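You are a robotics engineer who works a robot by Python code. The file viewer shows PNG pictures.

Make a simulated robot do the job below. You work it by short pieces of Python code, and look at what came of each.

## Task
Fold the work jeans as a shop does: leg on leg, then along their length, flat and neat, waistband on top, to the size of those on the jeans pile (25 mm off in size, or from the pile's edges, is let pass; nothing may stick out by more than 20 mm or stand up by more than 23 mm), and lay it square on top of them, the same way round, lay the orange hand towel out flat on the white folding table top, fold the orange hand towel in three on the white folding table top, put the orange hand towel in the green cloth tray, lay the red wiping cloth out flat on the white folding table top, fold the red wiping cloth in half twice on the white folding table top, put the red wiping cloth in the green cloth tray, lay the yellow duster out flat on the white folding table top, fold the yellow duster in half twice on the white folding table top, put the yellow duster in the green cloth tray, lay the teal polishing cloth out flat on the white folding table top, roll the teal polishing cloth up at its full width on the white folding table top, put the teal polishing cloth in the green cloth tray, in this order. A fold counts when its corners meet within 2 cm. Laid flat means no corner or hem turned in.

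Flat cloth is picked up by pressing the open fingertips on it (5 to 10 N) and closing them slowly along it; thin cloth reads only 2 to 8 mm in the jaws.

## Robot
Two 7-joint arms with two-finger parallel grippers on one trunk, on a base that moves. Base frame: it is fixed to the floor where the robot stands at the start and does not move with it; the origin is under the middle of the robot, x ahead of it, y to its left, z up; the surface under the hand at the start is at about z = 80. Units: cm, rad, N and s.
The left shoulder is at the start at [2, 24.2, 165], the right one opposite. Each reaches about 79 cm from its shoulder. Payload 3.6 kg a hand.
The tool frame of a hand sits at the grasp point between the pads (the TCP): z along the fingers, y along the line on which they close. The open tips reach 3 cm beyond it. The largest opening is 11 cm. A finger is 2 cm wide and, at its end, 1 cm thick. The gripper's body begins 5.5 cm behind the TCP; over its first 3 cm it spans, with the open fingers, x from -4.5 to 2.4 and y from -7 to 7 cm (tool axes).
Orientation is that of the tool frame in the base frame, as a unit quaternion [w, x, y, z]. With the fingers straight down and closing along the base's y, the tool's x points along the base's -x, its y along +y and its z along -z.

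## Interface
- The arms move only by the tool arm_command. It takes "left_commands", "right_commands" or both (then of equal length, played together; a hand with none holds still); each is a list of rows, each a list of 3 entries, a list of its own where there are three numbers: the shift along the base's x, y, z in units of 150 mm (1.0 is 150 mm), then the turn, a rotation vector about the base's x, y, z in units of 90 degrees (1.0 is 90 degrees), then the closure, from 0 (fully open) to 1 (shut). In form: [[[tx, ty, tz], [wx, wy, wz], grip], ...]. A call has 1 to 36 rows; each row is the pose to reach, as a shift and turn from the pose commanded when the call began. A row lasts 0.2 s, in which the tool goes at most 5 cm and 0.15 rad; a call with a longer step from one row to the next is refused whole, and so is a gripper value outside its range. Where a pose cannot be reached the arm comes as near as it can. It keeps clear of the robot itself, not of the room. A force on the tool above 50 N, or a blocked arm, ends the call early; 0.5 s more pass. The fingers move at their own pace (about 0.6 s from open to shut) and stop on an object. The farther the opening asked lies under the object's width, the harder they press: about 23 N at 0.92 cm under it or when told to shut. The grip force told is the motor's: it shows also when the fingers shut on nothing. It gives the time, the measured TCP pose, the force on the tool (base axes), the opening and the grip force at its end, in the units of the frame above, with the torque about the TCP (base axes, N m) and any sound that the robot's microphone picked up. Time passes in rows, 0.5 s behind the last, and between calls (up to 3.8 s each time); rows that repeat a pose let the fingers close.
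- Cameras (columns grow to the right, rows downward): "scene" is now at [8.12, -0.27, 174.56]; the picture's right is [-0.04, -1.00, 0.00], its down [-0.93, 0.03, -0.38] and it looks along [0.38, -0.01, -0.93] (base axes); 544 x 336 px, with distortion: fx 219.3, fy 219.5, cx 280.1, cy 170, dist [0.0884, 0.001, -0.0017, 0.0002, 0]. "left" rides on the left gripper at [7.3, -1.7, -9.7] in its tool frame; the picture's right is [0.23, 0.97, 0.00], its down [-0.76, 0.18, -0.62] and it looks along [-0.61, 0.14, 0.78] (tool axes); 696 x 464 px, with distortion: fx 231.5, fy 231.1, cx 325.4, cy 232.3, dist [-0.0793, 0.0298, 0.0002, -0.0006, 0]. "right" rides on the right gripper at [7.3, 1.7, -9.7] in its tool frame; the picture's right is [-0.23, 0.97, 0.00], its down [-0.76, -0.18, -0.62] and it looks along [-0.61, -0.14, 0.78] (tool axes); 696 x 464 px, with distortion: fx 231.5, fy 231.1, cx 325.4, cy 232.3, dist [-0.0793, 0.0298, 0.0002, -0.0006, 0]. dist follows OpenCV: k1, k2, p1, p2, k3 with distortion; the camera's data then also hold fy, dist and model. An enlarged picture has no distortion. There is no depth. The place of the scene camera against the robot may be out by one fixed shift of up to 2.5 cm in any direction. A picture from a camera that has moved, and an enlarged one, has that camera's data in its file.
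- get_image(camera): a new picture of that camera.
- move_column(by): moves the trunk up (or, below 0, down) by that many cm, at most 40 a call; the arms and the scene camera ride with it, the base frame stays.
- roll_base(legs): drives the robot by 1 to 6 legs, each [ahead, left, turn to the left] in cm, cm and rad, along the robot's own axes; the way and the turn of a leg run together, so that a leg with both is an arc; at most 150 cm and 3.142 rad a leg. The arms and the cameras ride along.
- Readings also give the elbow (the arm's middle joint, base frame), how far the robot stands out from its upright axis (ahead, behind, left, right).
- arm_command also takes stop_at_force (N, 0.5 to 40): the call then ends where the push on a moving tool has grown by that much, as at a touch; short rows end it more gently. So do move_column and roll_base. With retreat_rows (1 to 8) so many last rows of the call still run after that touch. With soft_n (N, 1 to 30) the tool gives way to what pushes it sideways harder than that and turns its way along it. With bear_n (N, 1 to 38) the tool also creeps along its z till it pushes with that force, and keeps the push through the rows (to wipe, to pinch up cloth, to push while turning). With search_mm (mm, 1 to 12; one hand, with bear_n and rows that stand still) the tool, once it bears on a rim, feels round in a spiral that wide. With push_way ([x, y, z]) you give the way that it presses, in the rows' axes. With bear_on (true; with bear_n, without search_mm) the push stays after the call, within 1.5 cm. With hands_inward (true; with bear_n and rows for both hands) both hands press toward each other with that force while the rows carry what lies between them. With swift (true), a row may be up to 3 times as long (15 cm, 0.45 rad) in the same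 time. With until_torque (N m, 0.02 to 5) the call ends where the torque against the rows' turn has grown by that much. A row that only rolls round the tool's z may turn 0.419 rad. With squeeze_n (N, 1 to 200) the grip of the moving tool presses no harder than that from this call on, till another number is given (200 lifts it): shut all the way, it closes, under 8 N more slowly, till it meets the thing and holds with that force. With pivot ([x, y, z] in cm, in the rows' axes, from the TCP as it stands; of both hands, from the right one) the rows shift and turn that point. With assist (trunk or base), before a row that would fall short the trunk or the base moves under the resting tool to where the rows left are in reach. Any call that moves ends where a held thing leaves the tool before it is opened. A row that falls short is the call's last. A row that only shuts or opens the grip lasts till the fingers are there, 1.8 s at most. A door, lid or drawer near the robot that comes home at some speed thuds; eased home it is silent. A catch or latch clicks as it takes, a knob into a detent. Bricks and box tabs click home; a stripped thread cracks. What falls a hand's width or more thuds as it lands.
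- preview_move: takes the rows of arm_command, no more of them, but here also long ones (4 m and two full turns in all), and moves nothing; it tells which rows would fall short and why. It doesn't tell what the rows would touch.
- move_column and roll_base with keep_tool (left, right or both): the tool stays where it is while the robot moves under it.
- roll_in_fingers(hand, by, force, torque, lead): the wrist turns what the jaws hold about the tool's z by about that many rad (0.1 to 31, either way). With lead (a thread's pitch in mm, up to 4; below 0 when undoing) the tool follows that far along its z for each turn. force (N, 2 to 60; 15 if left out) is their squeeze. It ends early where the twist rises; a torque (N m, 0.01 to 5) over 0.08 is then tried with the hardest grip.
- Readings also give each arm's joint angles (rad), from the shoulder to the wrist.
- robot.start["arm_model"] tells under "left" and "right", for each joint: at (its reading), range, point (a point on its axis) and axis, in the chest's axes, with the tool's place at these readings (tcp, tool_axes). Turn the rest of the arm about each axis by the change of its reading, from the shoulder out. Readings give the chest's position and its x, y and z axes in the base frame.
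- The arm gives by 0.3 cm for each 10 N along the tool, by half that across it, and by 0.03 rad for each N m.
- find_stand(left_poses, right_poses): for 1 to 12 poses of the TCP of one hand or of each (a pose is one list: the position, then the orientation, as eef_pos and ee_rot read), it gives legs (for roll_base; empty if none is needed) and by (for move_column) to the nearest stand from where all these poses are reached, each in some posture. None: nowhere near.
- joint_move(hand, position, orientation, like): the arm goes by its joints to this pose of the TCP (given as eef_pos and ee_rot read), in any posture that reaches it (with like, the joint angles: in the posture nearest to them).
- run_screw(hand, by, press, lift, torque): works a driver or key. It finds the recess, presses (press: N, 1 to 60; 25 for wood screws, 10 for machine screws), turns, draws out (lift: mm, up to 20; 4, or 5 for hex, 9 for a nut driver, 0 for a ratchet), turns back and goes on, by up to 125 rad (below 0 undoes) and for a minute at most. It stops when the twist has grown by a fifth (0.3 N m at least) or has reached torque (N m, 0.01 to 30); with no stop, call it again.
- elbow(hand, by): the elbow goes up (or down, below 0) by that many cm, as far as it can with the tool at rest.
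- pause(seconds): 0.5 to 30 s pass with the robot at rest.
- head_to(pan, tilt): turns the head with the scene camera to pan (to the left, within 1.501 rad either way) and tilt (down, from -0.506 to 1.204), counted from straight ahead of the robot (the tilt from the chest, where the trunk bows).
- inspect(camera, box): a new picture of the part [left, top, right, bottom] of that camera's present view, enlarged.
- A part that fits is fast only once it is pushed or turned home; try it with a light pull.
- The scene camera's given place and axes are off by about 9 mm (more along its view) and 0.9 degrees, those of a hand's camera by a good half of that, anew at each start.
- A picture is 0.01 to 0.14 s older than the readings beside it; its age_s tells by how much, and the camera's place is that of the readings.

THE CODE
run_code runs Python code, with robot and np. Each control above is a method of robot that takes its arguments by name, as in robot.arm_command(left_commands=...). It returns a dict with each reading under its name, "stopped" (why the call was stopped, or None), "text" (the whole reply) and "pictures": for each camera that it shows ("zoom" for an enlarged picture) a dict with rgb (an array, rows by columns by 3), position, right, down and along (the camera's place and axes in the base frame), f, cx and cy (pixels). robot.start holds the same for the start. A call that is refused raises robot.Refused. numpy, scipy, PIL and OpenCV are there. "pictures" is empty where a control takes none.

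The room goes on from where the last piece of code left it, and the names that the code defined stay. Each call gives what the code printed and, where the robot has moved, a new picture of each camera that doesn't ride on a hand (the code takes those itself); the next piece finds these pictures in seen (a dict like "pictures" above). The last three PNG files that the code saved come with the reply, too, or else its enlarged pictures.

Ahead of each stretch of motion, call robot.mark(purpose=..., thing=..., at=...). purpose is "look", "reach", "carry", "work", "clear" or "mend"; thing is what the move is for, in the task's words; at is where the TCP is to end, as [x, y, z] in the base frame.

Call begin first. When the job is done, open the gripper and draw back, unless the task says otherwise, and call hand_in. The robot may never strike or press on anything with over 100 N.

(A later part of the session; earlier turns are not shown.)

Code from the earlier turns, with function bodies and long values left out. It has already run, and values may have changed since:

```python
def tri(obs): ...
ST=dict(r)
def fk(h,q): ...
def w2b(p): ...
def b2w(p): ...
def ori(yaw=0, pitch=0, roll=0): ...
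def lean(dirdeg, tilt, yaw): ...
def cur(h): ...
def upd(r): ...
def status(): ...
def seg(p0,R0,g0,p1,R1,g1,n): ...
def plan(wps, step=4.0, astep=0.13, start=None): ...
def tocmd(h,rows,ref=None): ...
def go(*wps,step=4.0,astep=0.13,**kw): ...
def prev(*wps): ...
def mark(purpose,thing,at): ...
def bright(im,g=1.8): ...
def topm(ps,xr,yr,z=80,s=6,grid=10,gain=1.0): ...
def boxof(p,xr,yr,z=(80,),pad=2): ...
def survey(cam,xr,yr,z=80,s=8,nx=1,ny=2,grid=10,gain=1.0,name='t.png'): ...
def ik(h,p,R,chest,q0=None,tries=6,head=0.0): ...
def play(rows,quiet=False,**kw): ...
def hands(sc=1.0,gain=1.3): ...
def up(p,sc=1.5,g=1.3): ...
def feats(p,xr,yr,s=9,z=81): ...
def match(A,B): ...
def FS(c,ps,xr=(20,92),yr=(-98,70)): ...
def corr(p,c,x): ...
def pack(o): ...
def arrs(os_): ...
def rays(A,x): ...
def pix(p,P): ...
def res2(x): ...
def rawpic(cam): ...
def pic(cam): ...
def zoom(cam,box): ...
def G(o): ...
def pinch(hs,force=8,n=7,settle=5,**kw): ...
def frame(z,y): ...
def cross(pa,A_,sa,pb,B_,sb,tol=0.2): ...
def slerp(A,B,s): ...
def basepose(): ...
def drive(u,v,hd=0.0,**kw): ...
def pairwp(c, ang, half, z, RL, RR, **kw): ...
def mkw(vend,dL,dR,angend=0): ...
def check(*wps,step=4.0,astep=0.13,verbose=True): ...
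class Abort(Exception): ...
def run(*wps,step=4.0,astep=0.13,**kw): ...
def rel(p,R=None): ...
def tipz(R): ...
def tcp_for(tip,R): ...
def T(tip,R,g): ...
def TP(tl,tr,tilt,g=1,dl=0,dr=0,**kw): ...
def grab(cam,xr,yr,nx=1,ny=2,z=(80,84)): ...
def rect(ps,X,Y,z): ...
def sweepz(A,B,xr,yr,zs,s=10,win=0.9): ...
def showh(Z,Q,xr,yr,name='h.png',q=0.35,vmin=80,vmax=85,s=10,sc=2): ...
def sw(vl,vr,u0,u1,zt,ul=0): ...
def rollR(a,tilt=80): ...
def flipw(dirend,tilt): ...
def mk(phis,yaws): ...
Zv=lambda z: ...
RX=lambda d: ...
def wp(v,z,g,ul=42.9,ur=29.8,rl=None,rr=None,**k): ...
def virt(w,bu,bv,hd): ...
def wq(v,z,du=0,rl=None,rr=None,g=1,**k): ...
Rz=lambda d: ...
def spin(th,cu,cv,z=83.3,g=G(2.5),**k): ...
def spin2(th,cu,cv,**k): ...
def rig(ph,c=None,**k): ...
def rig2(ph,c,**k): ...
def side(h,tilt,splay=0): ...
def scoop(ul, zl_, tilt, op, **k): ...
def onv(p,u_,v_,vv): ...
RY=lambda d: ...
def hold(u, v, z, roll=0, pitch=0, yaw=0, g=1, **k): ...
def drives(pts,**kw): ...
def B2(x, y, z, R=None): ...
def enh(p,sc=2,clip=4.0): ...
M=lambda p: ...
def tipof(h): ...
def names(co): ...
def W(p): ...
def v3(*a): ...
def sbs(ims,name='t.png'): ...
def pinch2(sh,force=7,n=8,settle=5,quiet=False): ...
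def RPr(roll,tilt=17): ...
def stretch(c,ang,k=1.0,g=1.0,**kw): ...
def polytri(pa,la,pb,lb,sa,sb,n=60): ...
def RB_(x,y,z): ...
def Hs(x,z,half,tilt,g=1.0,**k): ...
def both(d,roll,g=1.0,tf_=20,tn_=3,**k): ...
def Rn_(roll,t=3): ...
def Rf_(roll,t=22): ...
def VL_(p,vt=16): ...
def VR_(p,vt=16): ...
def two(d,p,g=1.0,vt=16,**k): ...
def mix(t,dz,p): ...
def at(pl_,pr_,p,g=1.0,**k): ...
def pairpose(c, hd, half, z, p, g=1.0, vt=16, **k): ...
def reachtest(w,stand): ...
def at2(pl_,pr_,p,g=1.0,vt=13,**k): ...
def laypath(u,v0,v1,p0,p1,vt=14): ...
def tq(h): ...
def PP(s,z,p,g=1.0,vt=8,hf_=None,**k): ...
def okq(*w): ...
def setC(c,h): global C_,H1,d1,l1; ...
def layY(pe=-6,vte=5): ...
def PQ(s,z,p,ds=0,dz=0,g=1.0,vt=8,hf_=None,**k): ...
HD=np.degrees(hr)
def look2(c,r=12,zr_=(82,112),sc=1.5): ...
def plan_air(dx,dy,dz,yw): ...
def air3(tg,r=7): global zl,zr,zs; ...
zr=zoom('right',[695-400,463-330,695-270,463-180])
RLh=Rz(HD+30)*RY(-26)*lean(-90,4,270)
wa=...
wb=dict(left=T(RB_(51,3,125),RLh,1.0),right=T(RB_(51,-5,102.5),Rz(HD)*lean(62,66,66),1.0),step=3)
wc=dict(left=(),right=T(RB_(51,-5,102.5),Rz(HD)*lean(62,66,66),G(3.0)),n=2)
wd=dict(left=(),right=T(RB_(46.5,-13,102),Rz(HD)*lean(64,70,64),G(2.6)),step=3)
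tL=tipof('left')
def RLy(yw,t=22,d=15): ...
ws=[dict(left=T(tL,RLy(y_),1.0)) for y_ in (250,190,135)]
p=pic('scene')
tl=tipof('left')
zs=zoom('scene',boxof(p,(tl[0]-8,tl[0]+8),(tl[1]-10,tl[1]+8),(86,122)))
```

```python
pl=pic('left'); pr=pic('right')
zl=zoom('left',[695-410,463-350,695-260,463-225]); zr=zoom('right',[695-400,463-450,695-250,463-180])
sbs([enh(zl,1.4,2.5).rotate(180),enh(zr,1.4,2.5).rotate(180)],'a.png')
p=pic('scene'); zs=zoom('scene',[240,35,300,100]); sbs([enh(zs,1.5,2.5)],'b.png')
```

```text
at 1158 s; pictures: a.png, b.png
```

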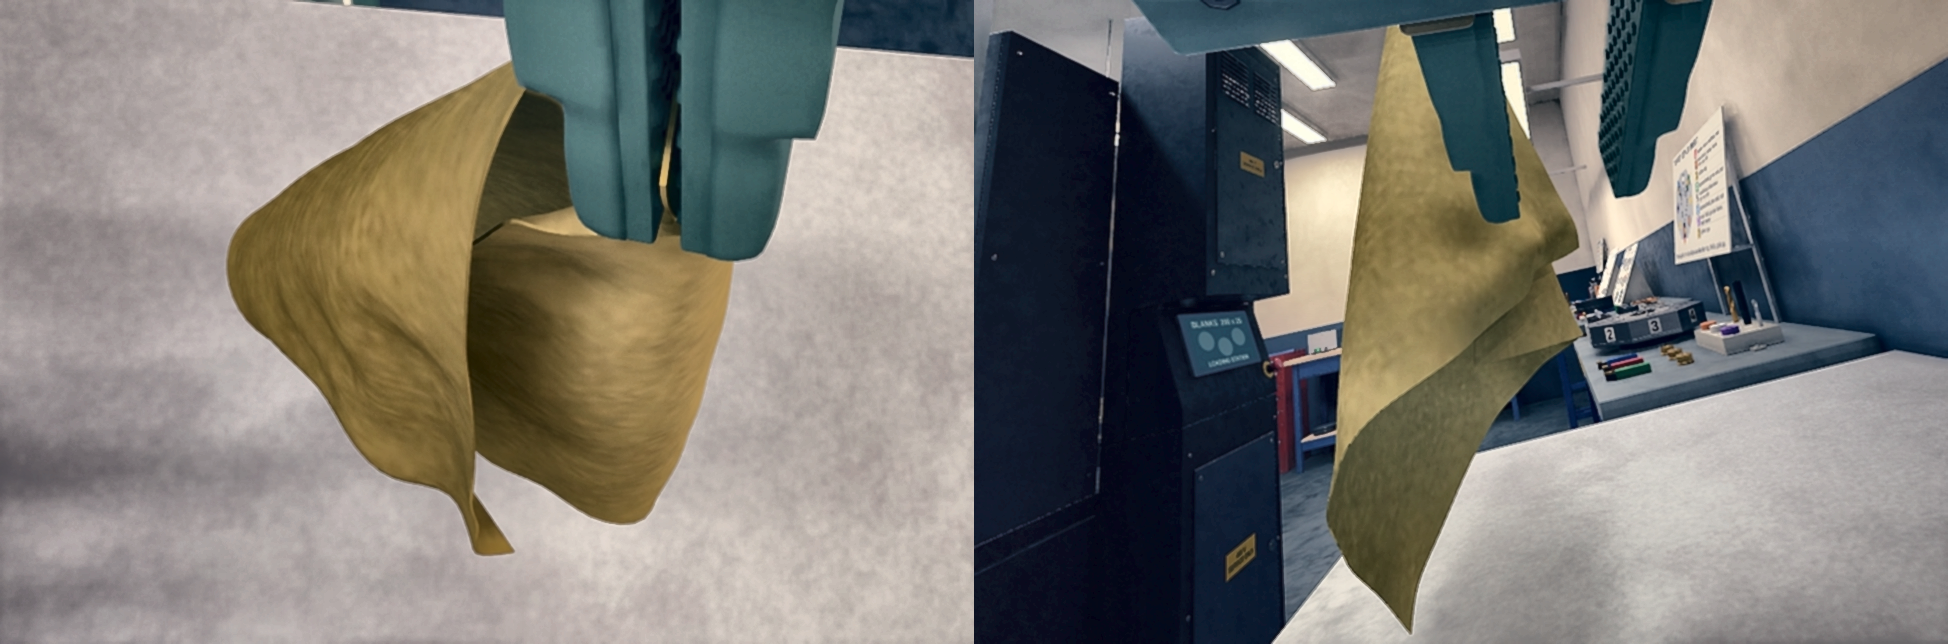

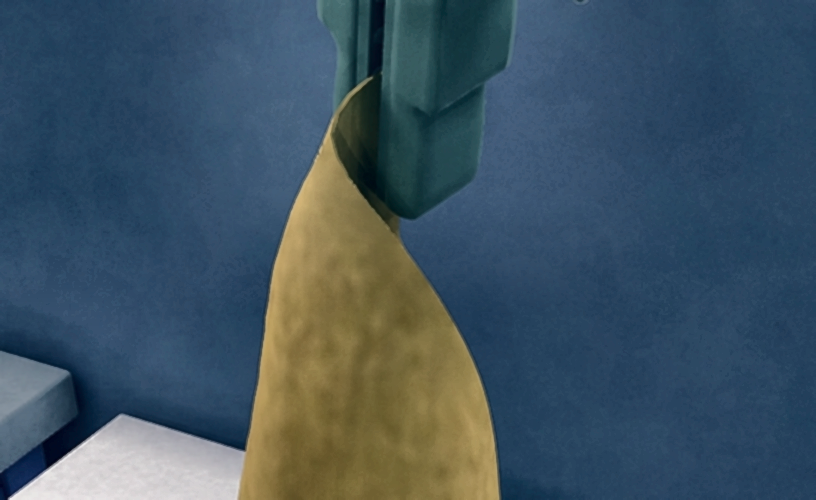

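```python
def un(x,y,sc,x0=0,W_=696,H_=460): return (W_-1-(x-x0)/sc, H_-1-y/sc)
for nm,(l,r) in {'A1':((514,552),(1579,247)),'A2':((474,553),(1579,247)),'A3':((514,552),(1553,262)),'A4':((474,553),(1553,262))}.items():
    X,e=tri([(zl,*un(*l,1.4)),(zr,*un(*r,1.4,974))]); print(nm,X.round(1),np.round(e,2),Rz(-HD).apply(X-tipof('left')).round(1))
LR=[un(x,y,1.4,974) for x,y in [(1579,247),(1553,262),(1520,285),(1480,335),(1430,375),(1380,410),(1340,460)]]
for pt in [(455,500),(420,485),(380,470),(330,400),(280,335),(235,290)]:
    best=min((tri([(zl,*un(*pt,1.4)),(zr,*(np.array(LR[i])*(1-t)+np.array(LR[i+1])*t))]) for i in range(len(LR)-1) for t in np.linspace(0,1,10)),key=lambda z:z[1][0])
    print(pt,Rz(-HD).apply(best[0]-tipof('left')).round(1),round(best[1][0],2))
RL1=cur('left')[1]
for yw in (-100,-120,-135):
    print(yw,check(*[dict(left=T(tL,Rz(yw*k/3)*RL1,1.0)) for k in (1,2,3)]))
```

```text
A1 [ 44.7  19.  101.2] [0.08 0.08] [  5.1  -0.8 -23.7]
A2 [ 44.6  17.8 101.2] [0.04 0.04] [  4.5  -1.8 -23.8]
A3 [ 43.8  19.  100.7] [0.81 0.81] [  4.4  -0.3 -24.2]
A4 [ 43.8  17.9 100.7] [0.81 0.81] [  3.8  -1.3 -24.3]
(455, 500) [  2.9  -1.6 -24.3] 0.01
(420, 485) [  2.   -2.3 -24.5] 0.02
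(380, 470) [  1.1  -3.1 -24.7] 0.02
(330, 400) [ -1.7  -3.5 -26.1] 0.04
(280, 335) [ -4.4  -4.  -27.6] 0.02
(235, 290) [ -6.5  -4.7 -28.2] 0.03
-100 True
-120 True
-135 True
at 1158 s; pictures: scene
```

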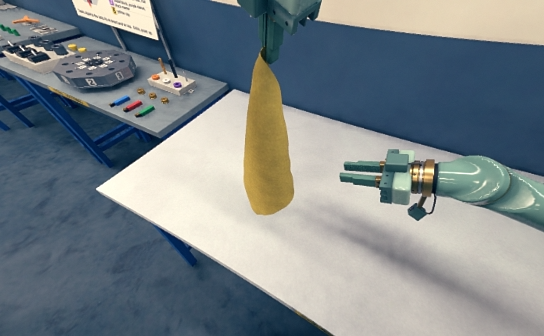

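```python
run(*[dict(left=T(tL,Rz(-130*k/3)*RL1,1.0)) for k in (1,2,3)],astep=0.12)
a,b=hands()
p=pic('scene'); tl=tipof('left'); zs=zoom('scene',boxof(p,(tl[0]-9,tl[0]+6),(tl[1]-10,tl[1]+6),(92,112))); 
pr=pic('right'); zr=zoom('right',boxof(pr,(tl[0]-7,tl[0]+5),(tl[1]-8,tl[1]+4),(94,108)))
sbs([enh(zs,1.5,2),enh(zr,1.3,2)],'a.png')
```

```text
> stops so far: 1
left p [ 40.   18.5 128. ] z [ 0.02 -0.37 -0.93] y [-0.56  0.76 -0.32] F [-0.6 -0.2 -0.4] open 0.2 gf 22.7 q [ 2.07  0.23 -1.67  1.03 -1.52  2.   -2.86] elb [ 12.  32. 139.]
right p [ 43.6  -1.7 103.2] z [-0.05  0.94 -0.35] y [-1.   -0.05 -0.  ] F [-0.5 -0.2 -0.6] open 2.65 gf 0.2 q [ 0.61  1.06 -0.88  2.01 -1.44  0.5   2.17] elb [ 34. -46. 113.]
base [ -3.5 -10. ] 0.504 chest [ -0.8  -8.5 126.9] stands [60.1, 29.7, 35.6, 57.9] t 1162.8 stopped None
at 1164 s; pictures: scene, hands.png, a.png
```

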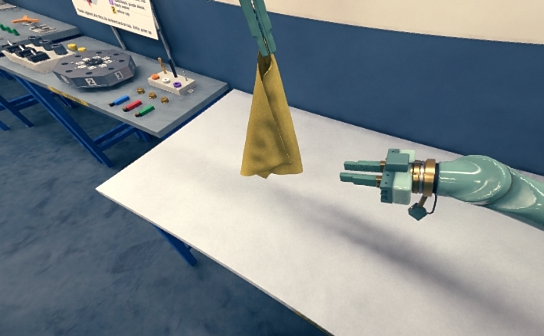

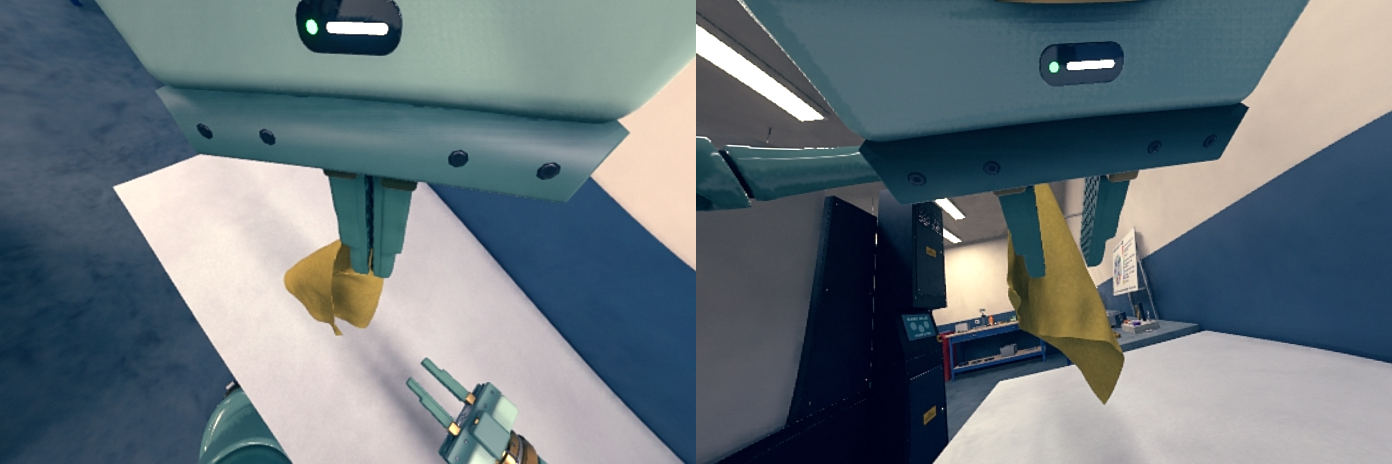

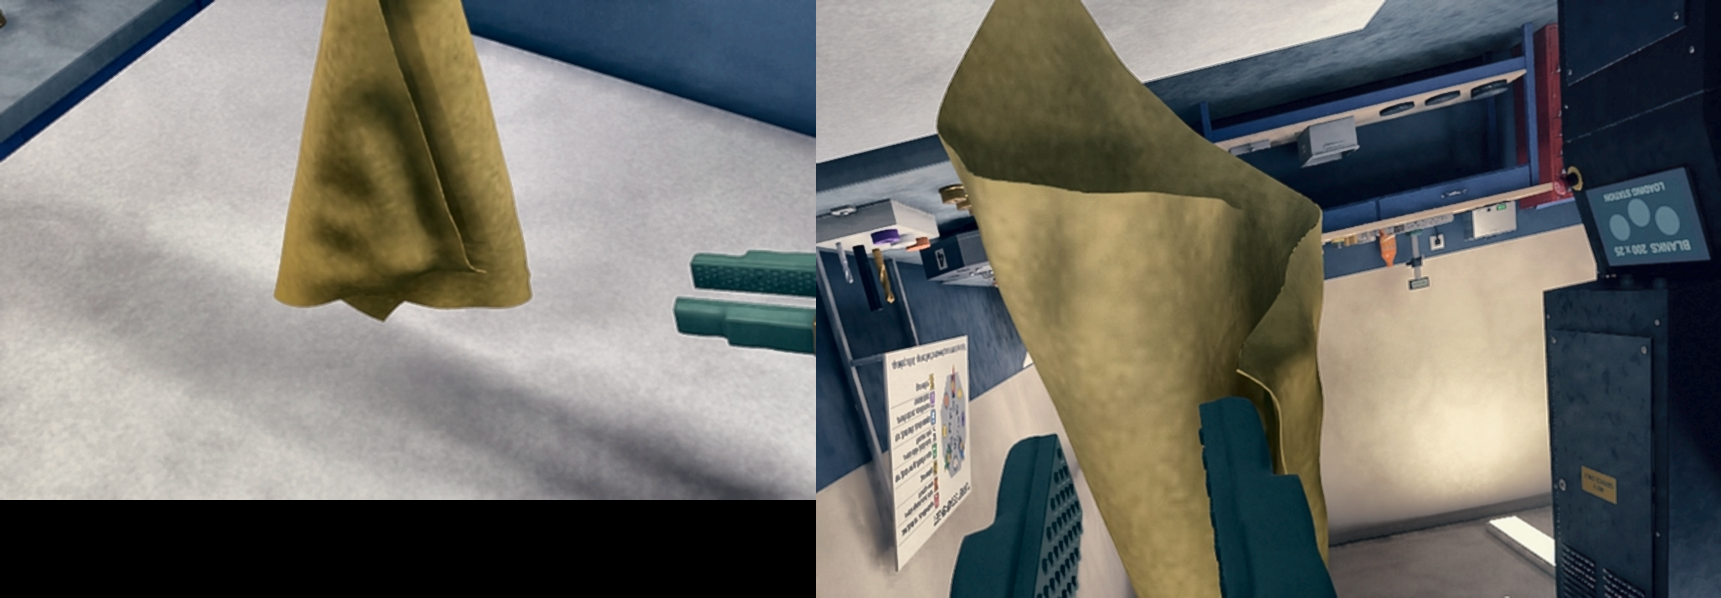

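```python
pl=pic('left'); zl=zoom('left',[695-410,463-350,695-260,463-225]); sbs([enh(zl,1.4,2.5)],'a.png')
X,e=tri([(zs,486/1.5,272/1.5),(zr,(1238-816)/1.3,371/1.3)]); print(X,e)
polytri(zs,[(468,262),(455,225),(435,175),(412,110)],zr,[(1238-816,371),(1270-816,390),(1280-816,420),(1282-816,470)],1.5,1.3)
polytri(zr,[(1245-816,340),(1270-816,300),(1290-816,255),(1318-816,220)],zs,[(486,272),(440,270),(400,277),(350,293),(310,306),(275,297)],1.3,1.5)
```

```text
[ 39.95607382  11.56723325 101.72738975] [np.float64(0.44302856991985085), np.float64(0.4430285699198637)]
(468, 262) [ 39.1  12.4 102.7] 0.28 [453. 389.]
(455, 225) [ 39.1  13.4 105. ] 0.0 [465. 442.]
(435, 175) [ 39.4  15.2 106.9] 0.66 [466. 470.]
(412, 110) [ 40.   17.6 108.5] 2.02 [466. 470.]
(429, 340) [ 39.9  11.7 101.1] 0.0 [486. 272.]
(454, 300) [ 38.4  15.7 100.2] 0.02 [416. 274.]
(474, 255) [36.9 18.6 98.8] 0.0 [364. 288.]
(502, 220) [35.2 21.1 97.7] 0.03 [317. 304.]
at 1164 s; pictures: a.png
```

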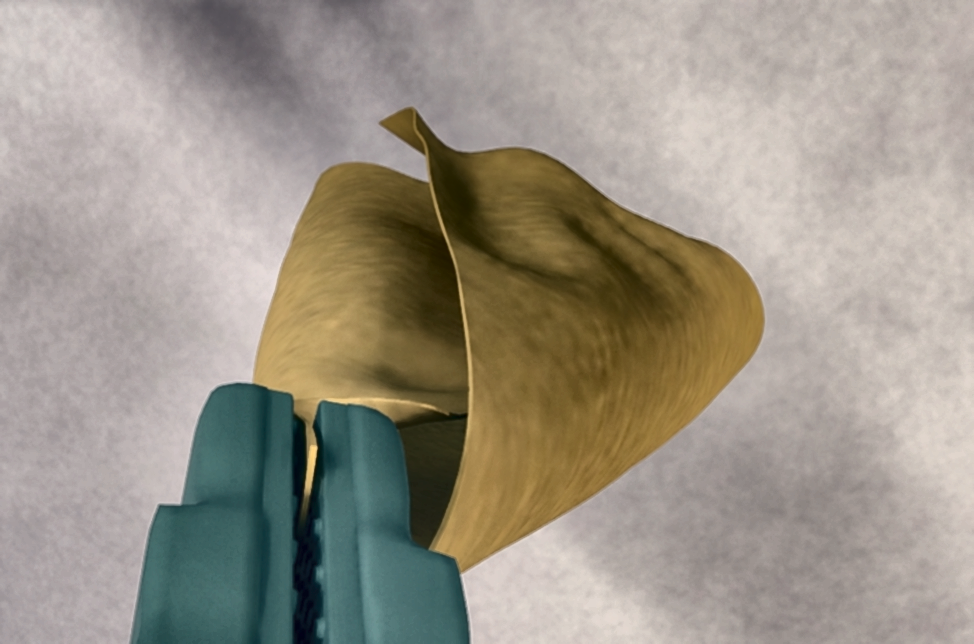

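```python
X,e=tri([(zl,379/1.4,123/1.4),(zr,(1238-816)/1.3,371/1.3)]); print(X,e)
RG=lean(99,68,99); zg=RG.as_matrix()[:,2]
tg=v3(38.9,14.6,102.0)
w=[dict(right=T(tg-8*zg,RG,G(2.6)),step=3),dict(right=T(tg-4.5*zg,RG,G(2.6)),step=2),dict(right=T(tg,RG,G(2.6)),step=1.2)]
print(check(*w)); run(*w[:2])
def air4():
    global zs,zl,zr
    p=pic('scene'); pl=pic('left'); pr=pic('right')
    bx=lambda q: boxof(q,(tg[0]-4,tg[0]+5),(tg[1]-7,tg[1]+3),(tg[2]-3,tg[2]+4))
    zs=zoom('scene',bx(p)); zl=zoom('left',bx(pl)); zr=zoom('right',bx(pr))
    sbs([enh(zs,1.5,2),enh(zl,1.2,2)],'a.png'); sbs([enh(zr,1.5,2)],'b.png'); print(tipof('right'))
air4()
```

```text
[ 40.40136005  11.70451978 102.04263677] [np.float64(0.11819587787162034), np.float64(0.11819587787161308)]
True
  > stops so far: 1
left p [ 40.   18.6 128. ] z [ 0.02 -0.37 -0.93] y [-0.56  0.76 -0.32] F [ 0.2 -0.2  0.7] open 0.2 gf 23.1 q [ 2.06  0.24 -1.67  1.03 -1.52  1.99 -2.85] elb [ 12.  32. 139.]
right p [ 40.2   7.7 104.6] z [-0.15  0.91 -0.38] y [-0.99 -0.16 -0.  ] F [-0.7 -1.5  0.2] open 2.65 gf 0.0 q [ 0.87  0.81 -1.09  1.94 -1.77  0.59  2.48] elb [ 38. -38. 112.]
base [ -3.5 -10. ] 0.504 chest [ -0.8  -8.6 126.9] stands [60.1, 29.7, 35.6, 52.4] t 1165.9 stopped None
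[ 39.78211223  10.47362047 103.52328073]
at 1167 s; pictures: scene, a.png, b.png
```

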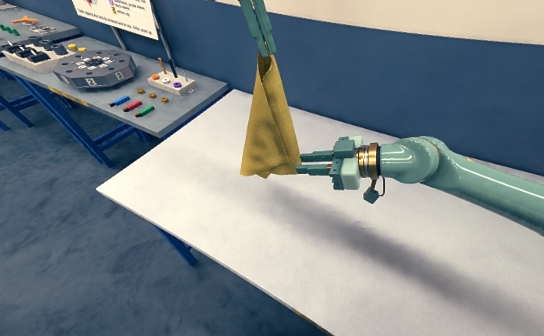

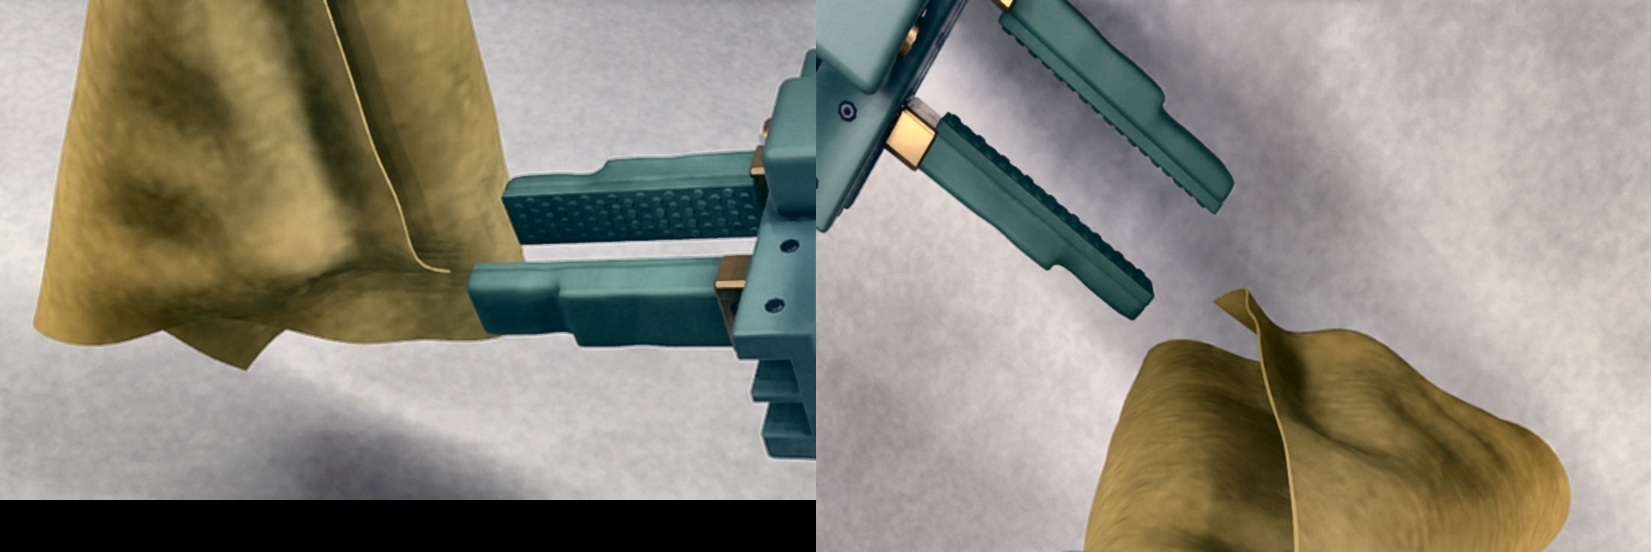

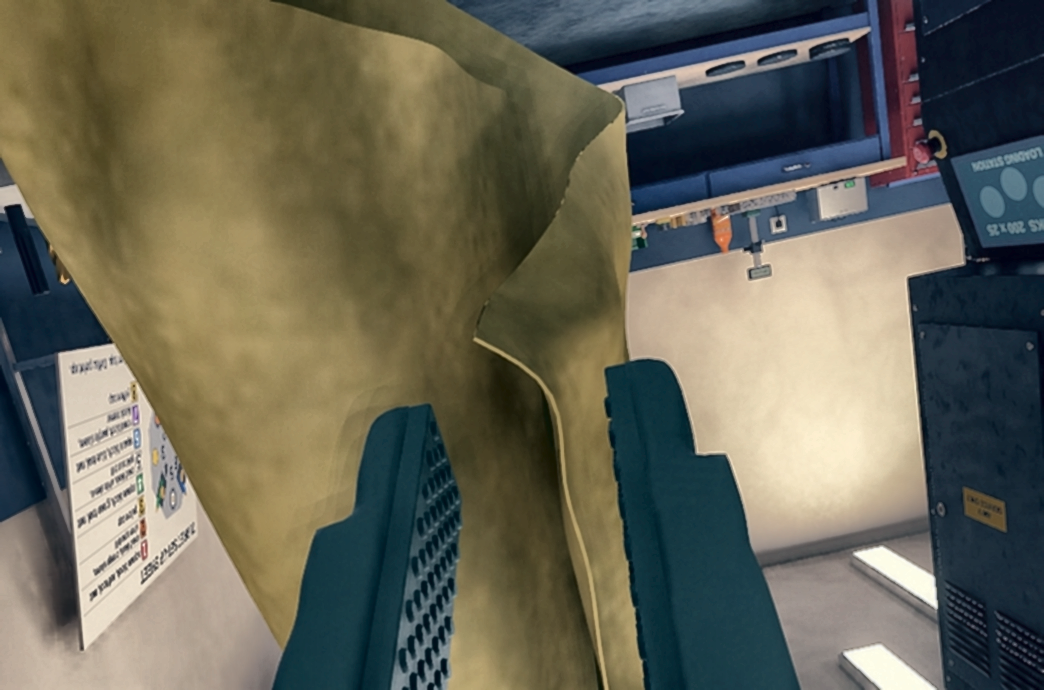

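```python
X,e=tri([(zl,(1214-816)/1.2,301/1.2),(zr,474/1.5,339/1.5)]); print(X,e,RG.inv().apply(X-tipof('right')))
X2,e=tri([(zl,(1247-816)/1.2,292/1.2),(zr,545/1.5,388/1.5)]); print(X2,e,RG.inv().apply(X2-tipof('right')))
tg=tipof('right')+RG.apply([-0.55,0.15,4.5])
run(dict(right=T(tg,RG,G(2.6)),step=1.2)); air4()
```

```text
[ 40.22645199  11.83828135 102.09190411] [np.float64(0.015406852491398693), np.float64(0.015406852491409006)] [ 0.84827111 -0.6523492   1.72146822]
[ 39.12717667  12.47140759 103.26272172] [np.float64(0.017923078827087303), np.float64(0.01792307882708716)] [-0.5359644   0.33434946  2.02211216]
  > stops so far: 1
left p [ 40.   18.6 128. ] z [ 0.02 -0.37 -0.93] y [-0.56  0.76 -0.32] F [ 0.3 -0.  -0.4] open 0.2 gf 22.8 q [ 2.06  0.24 -1.67  1.03 -1.52  1.99 -2.85] elb [ 12.  32. 139.]
right p [ 39.3  11.9 103.4] z [-0.14  0.92 -0.38] y [-0.99 -0.15 -0.  ] F [ 0.2 -0.2  0.2] open 2.65 gf 0.0 q [ 0.89  0.67 -1.12  1.86 -1.91  0.58  2.58] elb [ 39. -34. 110.]
base [ -3.5 -10. ] 0.504 chest [ -0.7  -8.5 126.9] stands [60.1, 29.7, 35.6, 48.8] t 1168.0 stopped None
[ 38.84874298  14.6737311  102.26194628]
at 1169 s; pictures: scene, a.png, b.png
```

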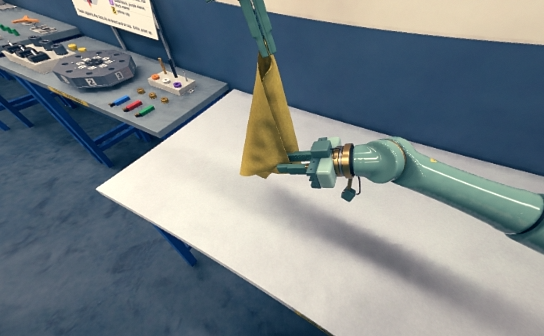

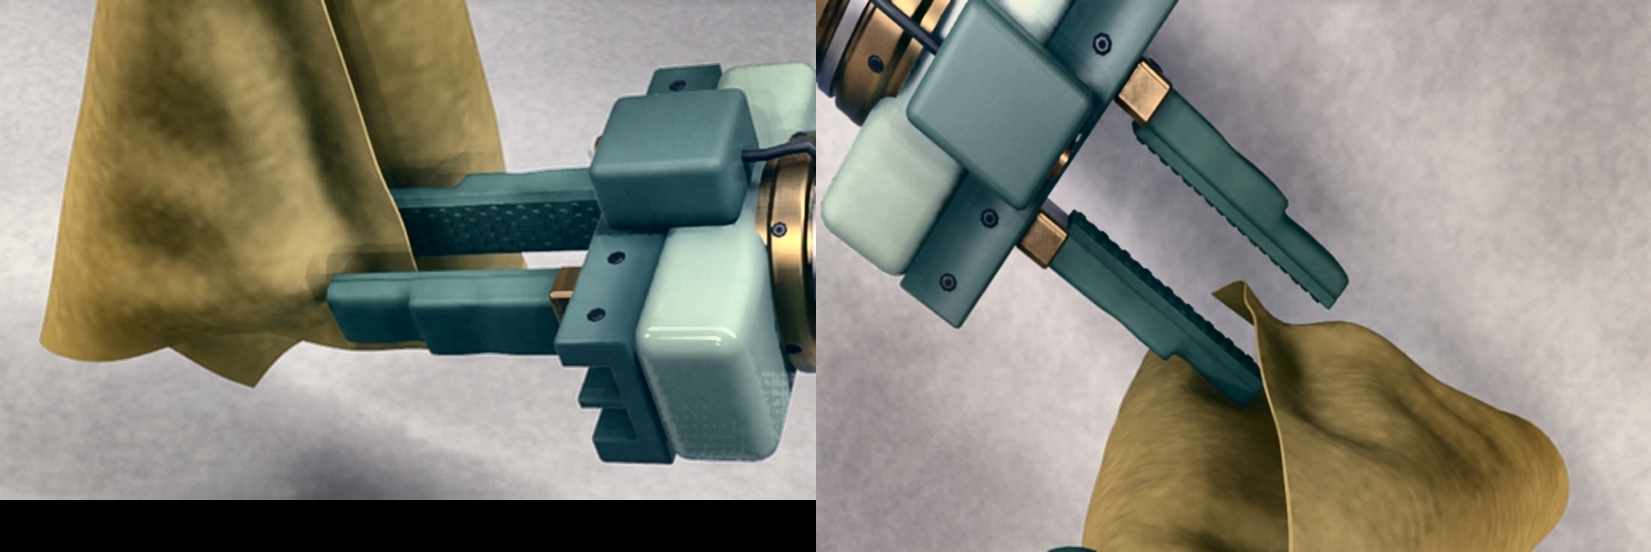

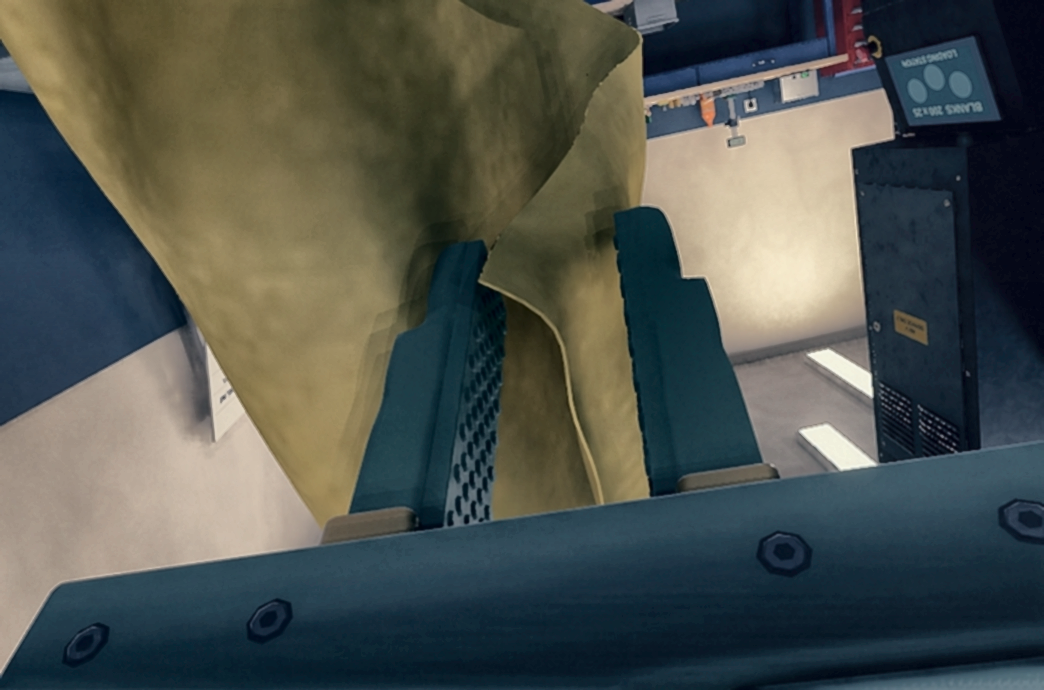

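```python
t_=tipof('right'); R_=cur('right')[1]
run(dict(right=T(t_+R_.apply([0,0.3,0]),R_,1.0),n=5),dict(right=T(t_+R_.apply([0,0.3,0]),R_,1.0),n=1)); print(ST['right_opening'],ST['right_grip_force'])
mark('carry','yellow duster',(34,-1,84))
wf=PP(3,117,-26,vt=10,hf_=12.3,step=3)
Rr_=cur('right')[1]; tr0=tipof('right'); tl0=tipof('left')
tlf=wf['left'][0]+3*wf['left'][1].as_matrix()[:,2]; trf=wf['right'][0]+3*wf['right'][1].as_matrix()[:,2]
ws=[]
for k,(yw,dr,tl_) in enumerate([(75,-80,21),(145,-45,21),(215,-15,22)]):
    f=[0.08,0.25,0.55][k]
    ws.append(dict(left=T(tl0+(tlf-tl0)*f,Rz(HD)*lean(dr,tl_,yw),1.0),right=T(tr0+(trf-tr0)*f+[0,0,0.5],slerp(Rr_,wf['right'][1],f),1.0),step=3))
ws.append(wf)
print(check(*ws,astep=0.14)); run(*ws[:2],astep=0.14); run(*ws[2:],astep=0.14)
print(tipof('left'),tipof('right'))
a,b=hands()
p=pic('scene'); zs=zoom('scene',boxof(p,(35,58),(-4,24),(84,119))); sbs([enh(zs,1.7,2)],'a.png')
```

```text
> stops so far: 1
left p [ 40.   18.6 128. ] z [ 0.02 -0.37 -0.93] y [-0.56  0.76 -0.32] F [-0.5 -1.   0.1] open 0.2 gf 23.5 q [ 2.06  0.24 -1.67  1.03 -1.52  1.99 -2.85] elb [ 12.  32. 139.]
right p [ 38.9  11.9 103.5] z [-0.14  0.92 -0.37] y [-0.99 -0.15  0.  ] F [-0.2 -0.2  0.3] open 0.17 gf 23.0 q [ 0.89  0.67 -1.12  1.87 -1.93  0.59  2.6 ] elb [ 38. -34. 110.]
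base [ -3.5 -10. ] 0.504 chest [ -0.7  -8.6 126.9] stands [60.1, 29.7, 35.6, 48.8] t 1171.3 stopped None
0.17 23.0
PREVIEW(36 rows): left hand would fall short: row 24, 25, 26, 27, 28, 29, 30, 31, 32, 33, 34, 35, 36 (row 24: joint 7 at its end (1 is at the shoulder); short by 0.2 cm and 2.845 rad; another posture of the arm reaches the last pose; with assist the robot looks for a place from which the rows are in reach)
False
  > stops so far: 1
left p [ 38.4  18.1 126.1] z [ 0.34 -0.11 -0.93] y [-0.13 -0.99  0.07] F [ 0.6 -0.4 -0.4] open 0.2 gf 22.7 q [ 2.08  0.42 -1.6   1.58 -1.8   1.63  0.07] elb [  8.  36. 139.]
right p [ 43.1   8.8 108.2] z [-0.12  0.82 -0.55] y [-0.96 -0.24 -0.16] F [-0.3  0.2  0.8] open 0.17 gf 22.6 q [ 1.13  0.77 -1.16  1.89 -1.92  0.87  2.45] elb [ 41. -35. 115.]
base [ -3.5 -10. ] 0.504 chest [ -0.7  -8.6 126.9] stands [56.5, 29.7, 40.5, 51.2] t 1175.8 stopped None
  > stops so far: 1
left p [ 37.   18.6 119.6] z [ 0.43  0.16 -0.89] y [0.66 0.61 0.43] F [ 0.5 -0.5 -0.3] open 0.2 gf 22.9 q [ 1.86  0.43 -1.51  1.84 -2.39  1.85  2.61] elb [ 10.  36. 133.]
right p [ 54.5  -0.3 119.8] z [ 0.2   0.42 -0.89] y [-0.66 -0.61 -0.44] F [ 0.4  0.5 -0.2] open 0.17 gf 23.6 q [ 1.78  0.82 -1.44  1.7  -2.05  1.57  1.73] elb [ 43. -35. 130.]
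base [ -3.5 -10. ] 0.504 chest [ -0.8  -8.5 127. ] stands [58.8, 29.7, 40.1, 51.8] t 1180.2 stopped None
[ 38.32700279  19.06826096 116.88271596] [ 55.08185356   0.94815364 117.18242427]
at 1182 s; pictures: scene, hands.png, a.png
```

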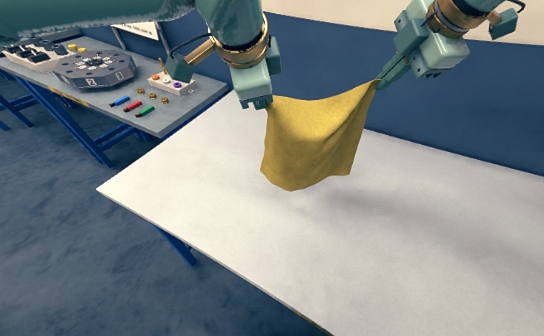

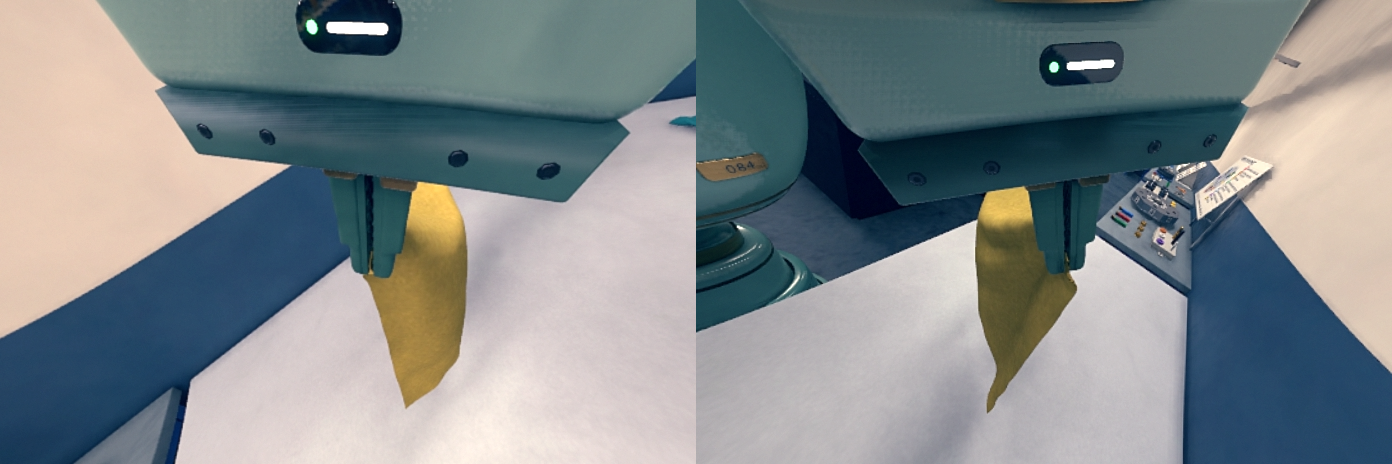

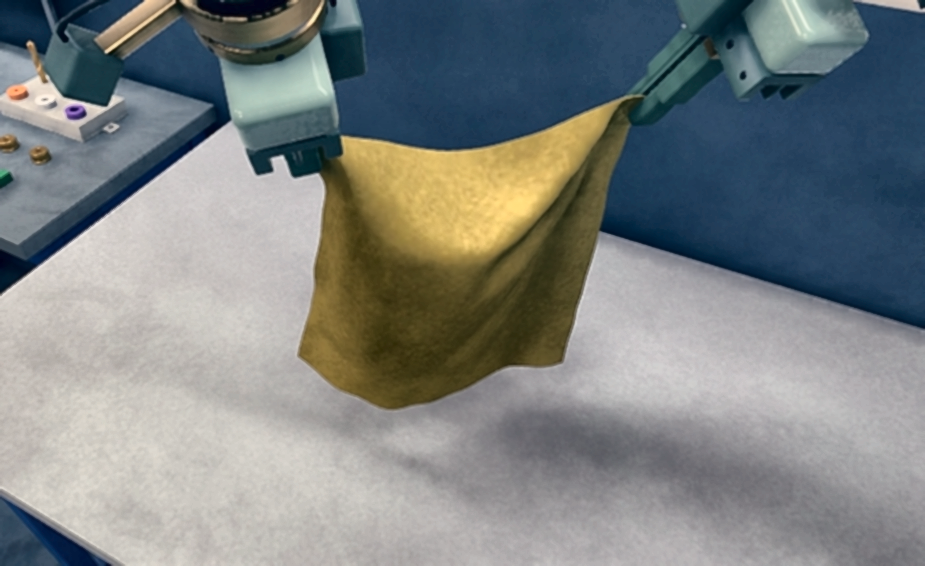

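```python
run(PP(16,115.5,-36,vt=8,hf_=13.1,step=3),PP(19,112.3,-38,vt=8,hf_=13.15,step=2)); print(tipof('left'),tipof('right'))
a,b=hands()
p=pic('scene'); zs=zoom('scene',boxof(p,(45,70),(8,34),(80,114))); sbs([enh(zs,1.7,2)],'a.png')
```

```text
> stops so far: 1
left p [ 47.9  29.7 114.7] z [ 0.54  0.32 -0.78] y [0.57 0.54 0.62] F [-0.1  0.4  0.7] open 0.2 gf 22.9 q [ 1.72  0.37 -1.6   1.41 -2.55  1.51  2.46] elb [ 11.  36. 129.]
right p [ 66.4   9.8 114.5] z [ 0.34  0.52 -0.78] y [-0.58 -0.54 -0.61] F [-0.3 -0.8  0.9] open 0.17 gf 23.0 q [ 1.61  0.45 -1.38  1.03 -2.09  1.2   1.53] elb [ 44. -24. 126.]
base [ -3.5 -10. ] 0.504 chest [ -0.8  -8.5 127. ] stands [73.4, 29.7, 39.3, 42.3] t 1185.4 stopped None
[ 49.56091523  30.62818082 112.38360205] [ 67.4736516  11.3329745 112.1981195]
at 1187 s; pictures: scene, hands.png, a.png
```

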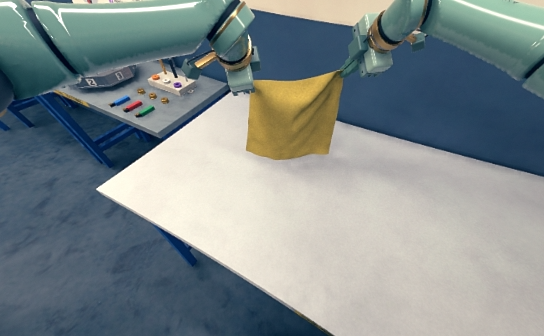

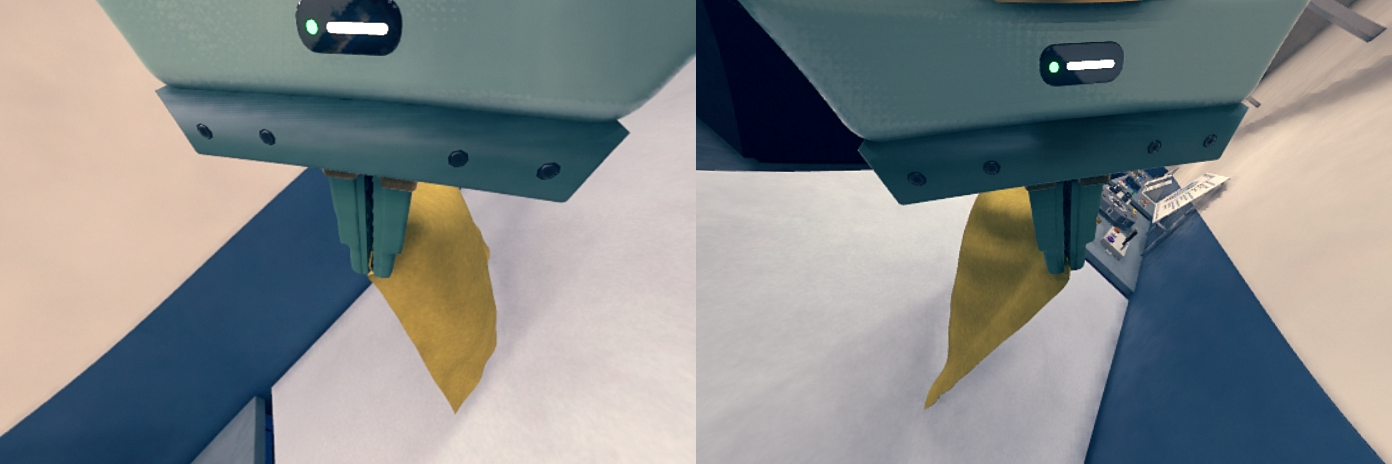

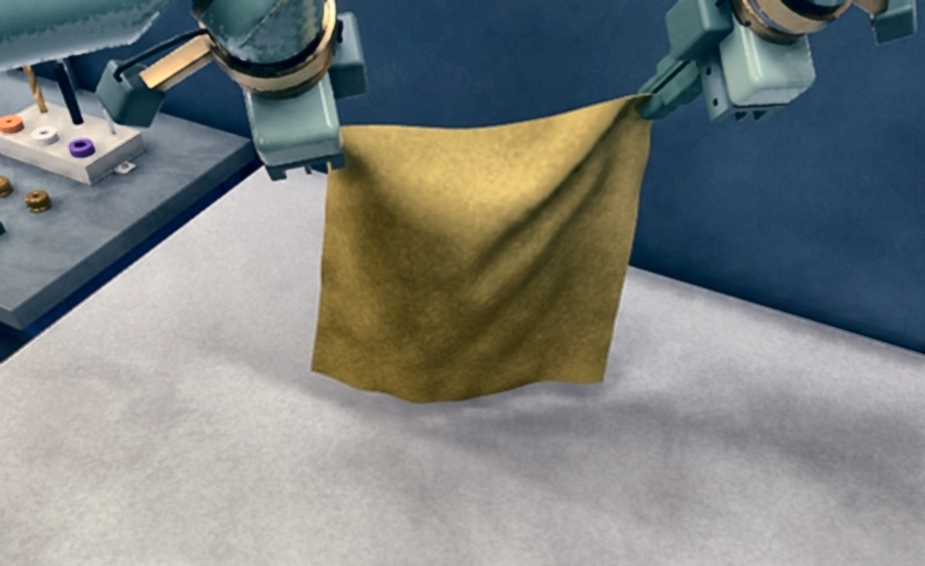

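```python
h_=13.4
LP=[PP(19.3,109,-37,vt=7,hf_=h_,step=2),PP(12,105.8,-32,vt=7,hf_=h_,step=2.5),PP(-2,92.5,-17,vt=6,hf_=h_,step=2.5),PP(-10.3,84.2,-9,vt=5,hf_=h_,step=2.5),PP(-13.2,81.0,-6,vt=4,hf_=h_,step=1.5)]
run(*LP); print(tipof('left'),tipof('right'))
psv=survey('scene',(18,72),(-20,36),z=80.2,s=14,nx=2,ny=2,grid=5,gain=1.1,name='a.png'); a,b=hands()
```

```text
> stops so far: 1
left p [25.2  8.8 84. ] z [ 0.13  0.02 -0.99] y [0.73 0.67 0.11] F [-0.5 -0.5  5.3] open 0.2 gf 22.9 q [ 1.14  0.32 -1.81  1.82 -2.75  1.56  3.01] elb [  8.  32. 111.]
right p [ 43.7 -10.9  84. ] z [ 0.03  0.13 -0.99] y [-0.73 -0.68 -0.11] F [ 0.8 -0.2  0.3] open 0.17 gf 22.5 q [ 1.15  0.89 -1.72  1.82 -2.41  1.2   2.06] elb [ 40. -39. 116.]
base [ -3.5 -10. ] 0.504 chest [ -0.8  -8.5 126.8] stands [46.2, 29.7, 37.2, 53.6] t 1192.0 stopped None
[25.57239317  8.88155313 81.07655157] [ 43.81405048 -10.54902602  81.00521328]
at 1192 s; pictures: scene, a.png, hands.png
```

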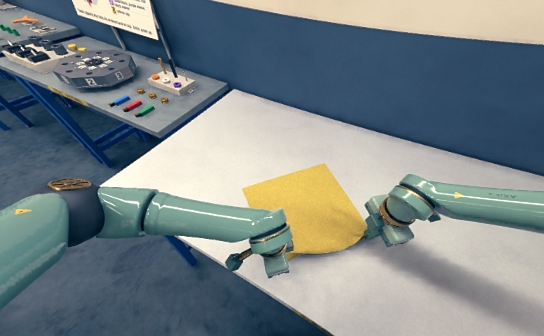

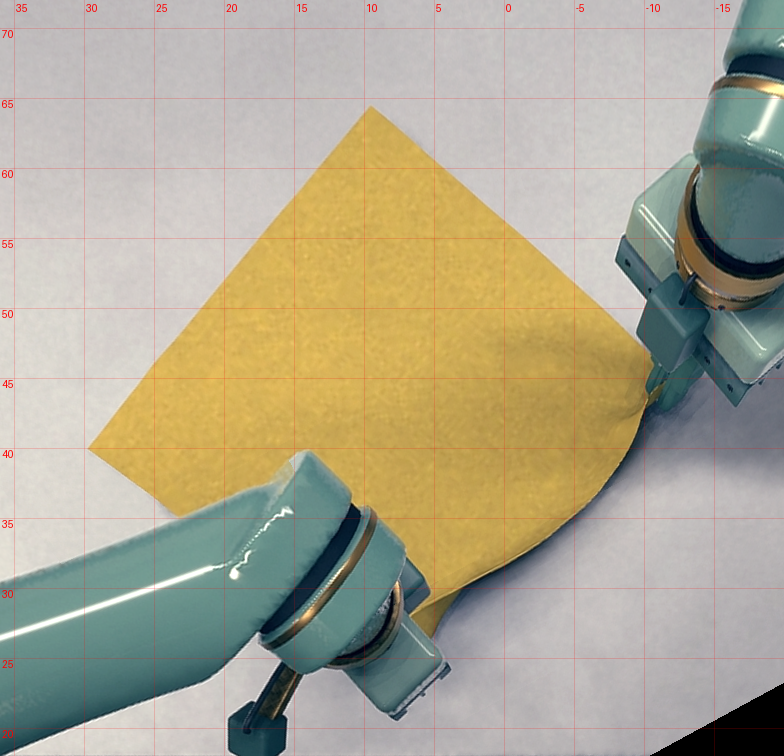

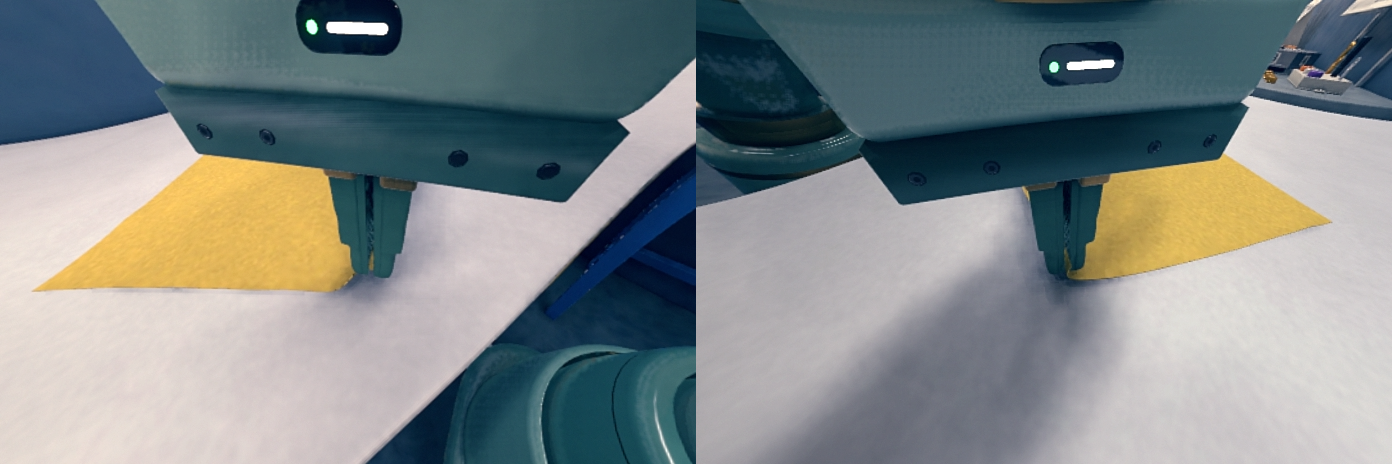

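```python
mark('clear','yellow duster',(42,-14,93))
def yawed(w,dl=0,dr=0):
    o=dict(w)
    for h,d_ in(('left',dl),('right',dr)):
        p_,R_,g_=w[h]; tip=p_+3*R_.as_matrix()[:,2]; o[h]=T(tip,Rz(d_)*R_,g_)
    return o
run(yawed(PP(-14.2,81.6,-5,g=G(2.8),vt=5,hf_=13.4,n=4),-5),yawed(PP(-15,85,-3,g=G(3.6),vt=6,hf_=13.6,step=2),-8),yawed(PP(-15,90,0,g=G(3.6),vt=6,hf_=14.5),-8))
psv=survey('scene',(18,72),(-20,36),z=80.1,s=14,nx=2,ny=2,grid=5,gain=1.1,name='a.png')
pl=pic('left'); pr=pic('right')
zl=zoom('left',boxof(pl,(18,32),(2,16),(80,82))); zr=zoom('right',boxof(pr,(36,50),(-18,-4),(80,82)))
sbs([topm([pl,zl],(18,32),(2,16),80.1,40,1,1.2),topm([pr,zr],(36,50),(-18,-4),80.1,40,1,1.2)],'b.png')
```

```text
> stops so far: 1
left p [23.5  8.5 92.9] z [ 0.06 -0.09 -0.99] y [ 0.82  0.57 -0.01] F [ 0.1  0.2 -0.7] open 3.58 gf 0.0 q [ 1.27  0.4  -1.7   2.03 -2.52  1.65  2.85] elb [  9.  36. 115.]
right p [ 43.6 -13.2  92.9] z [-0.07  0.08 -0.99] y [-0.73 -0.69 -0.01] F [ 0.4 -0.6 -0.7] open 3.6 gf 0.1 q [ 1.35  1.01 -1.7   1.96 -2.22  1.44  1.9 ] elb [ 40. -42. 121.]
base [ -3.5 -10. ] 0.504 chest [ -0.8  -8.6 127.1] stands [45.8, 29.7, 39.6, 55.9] t 1194.1 stopped None
at 1194 s; pictures: scene, a.png, b.png
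```

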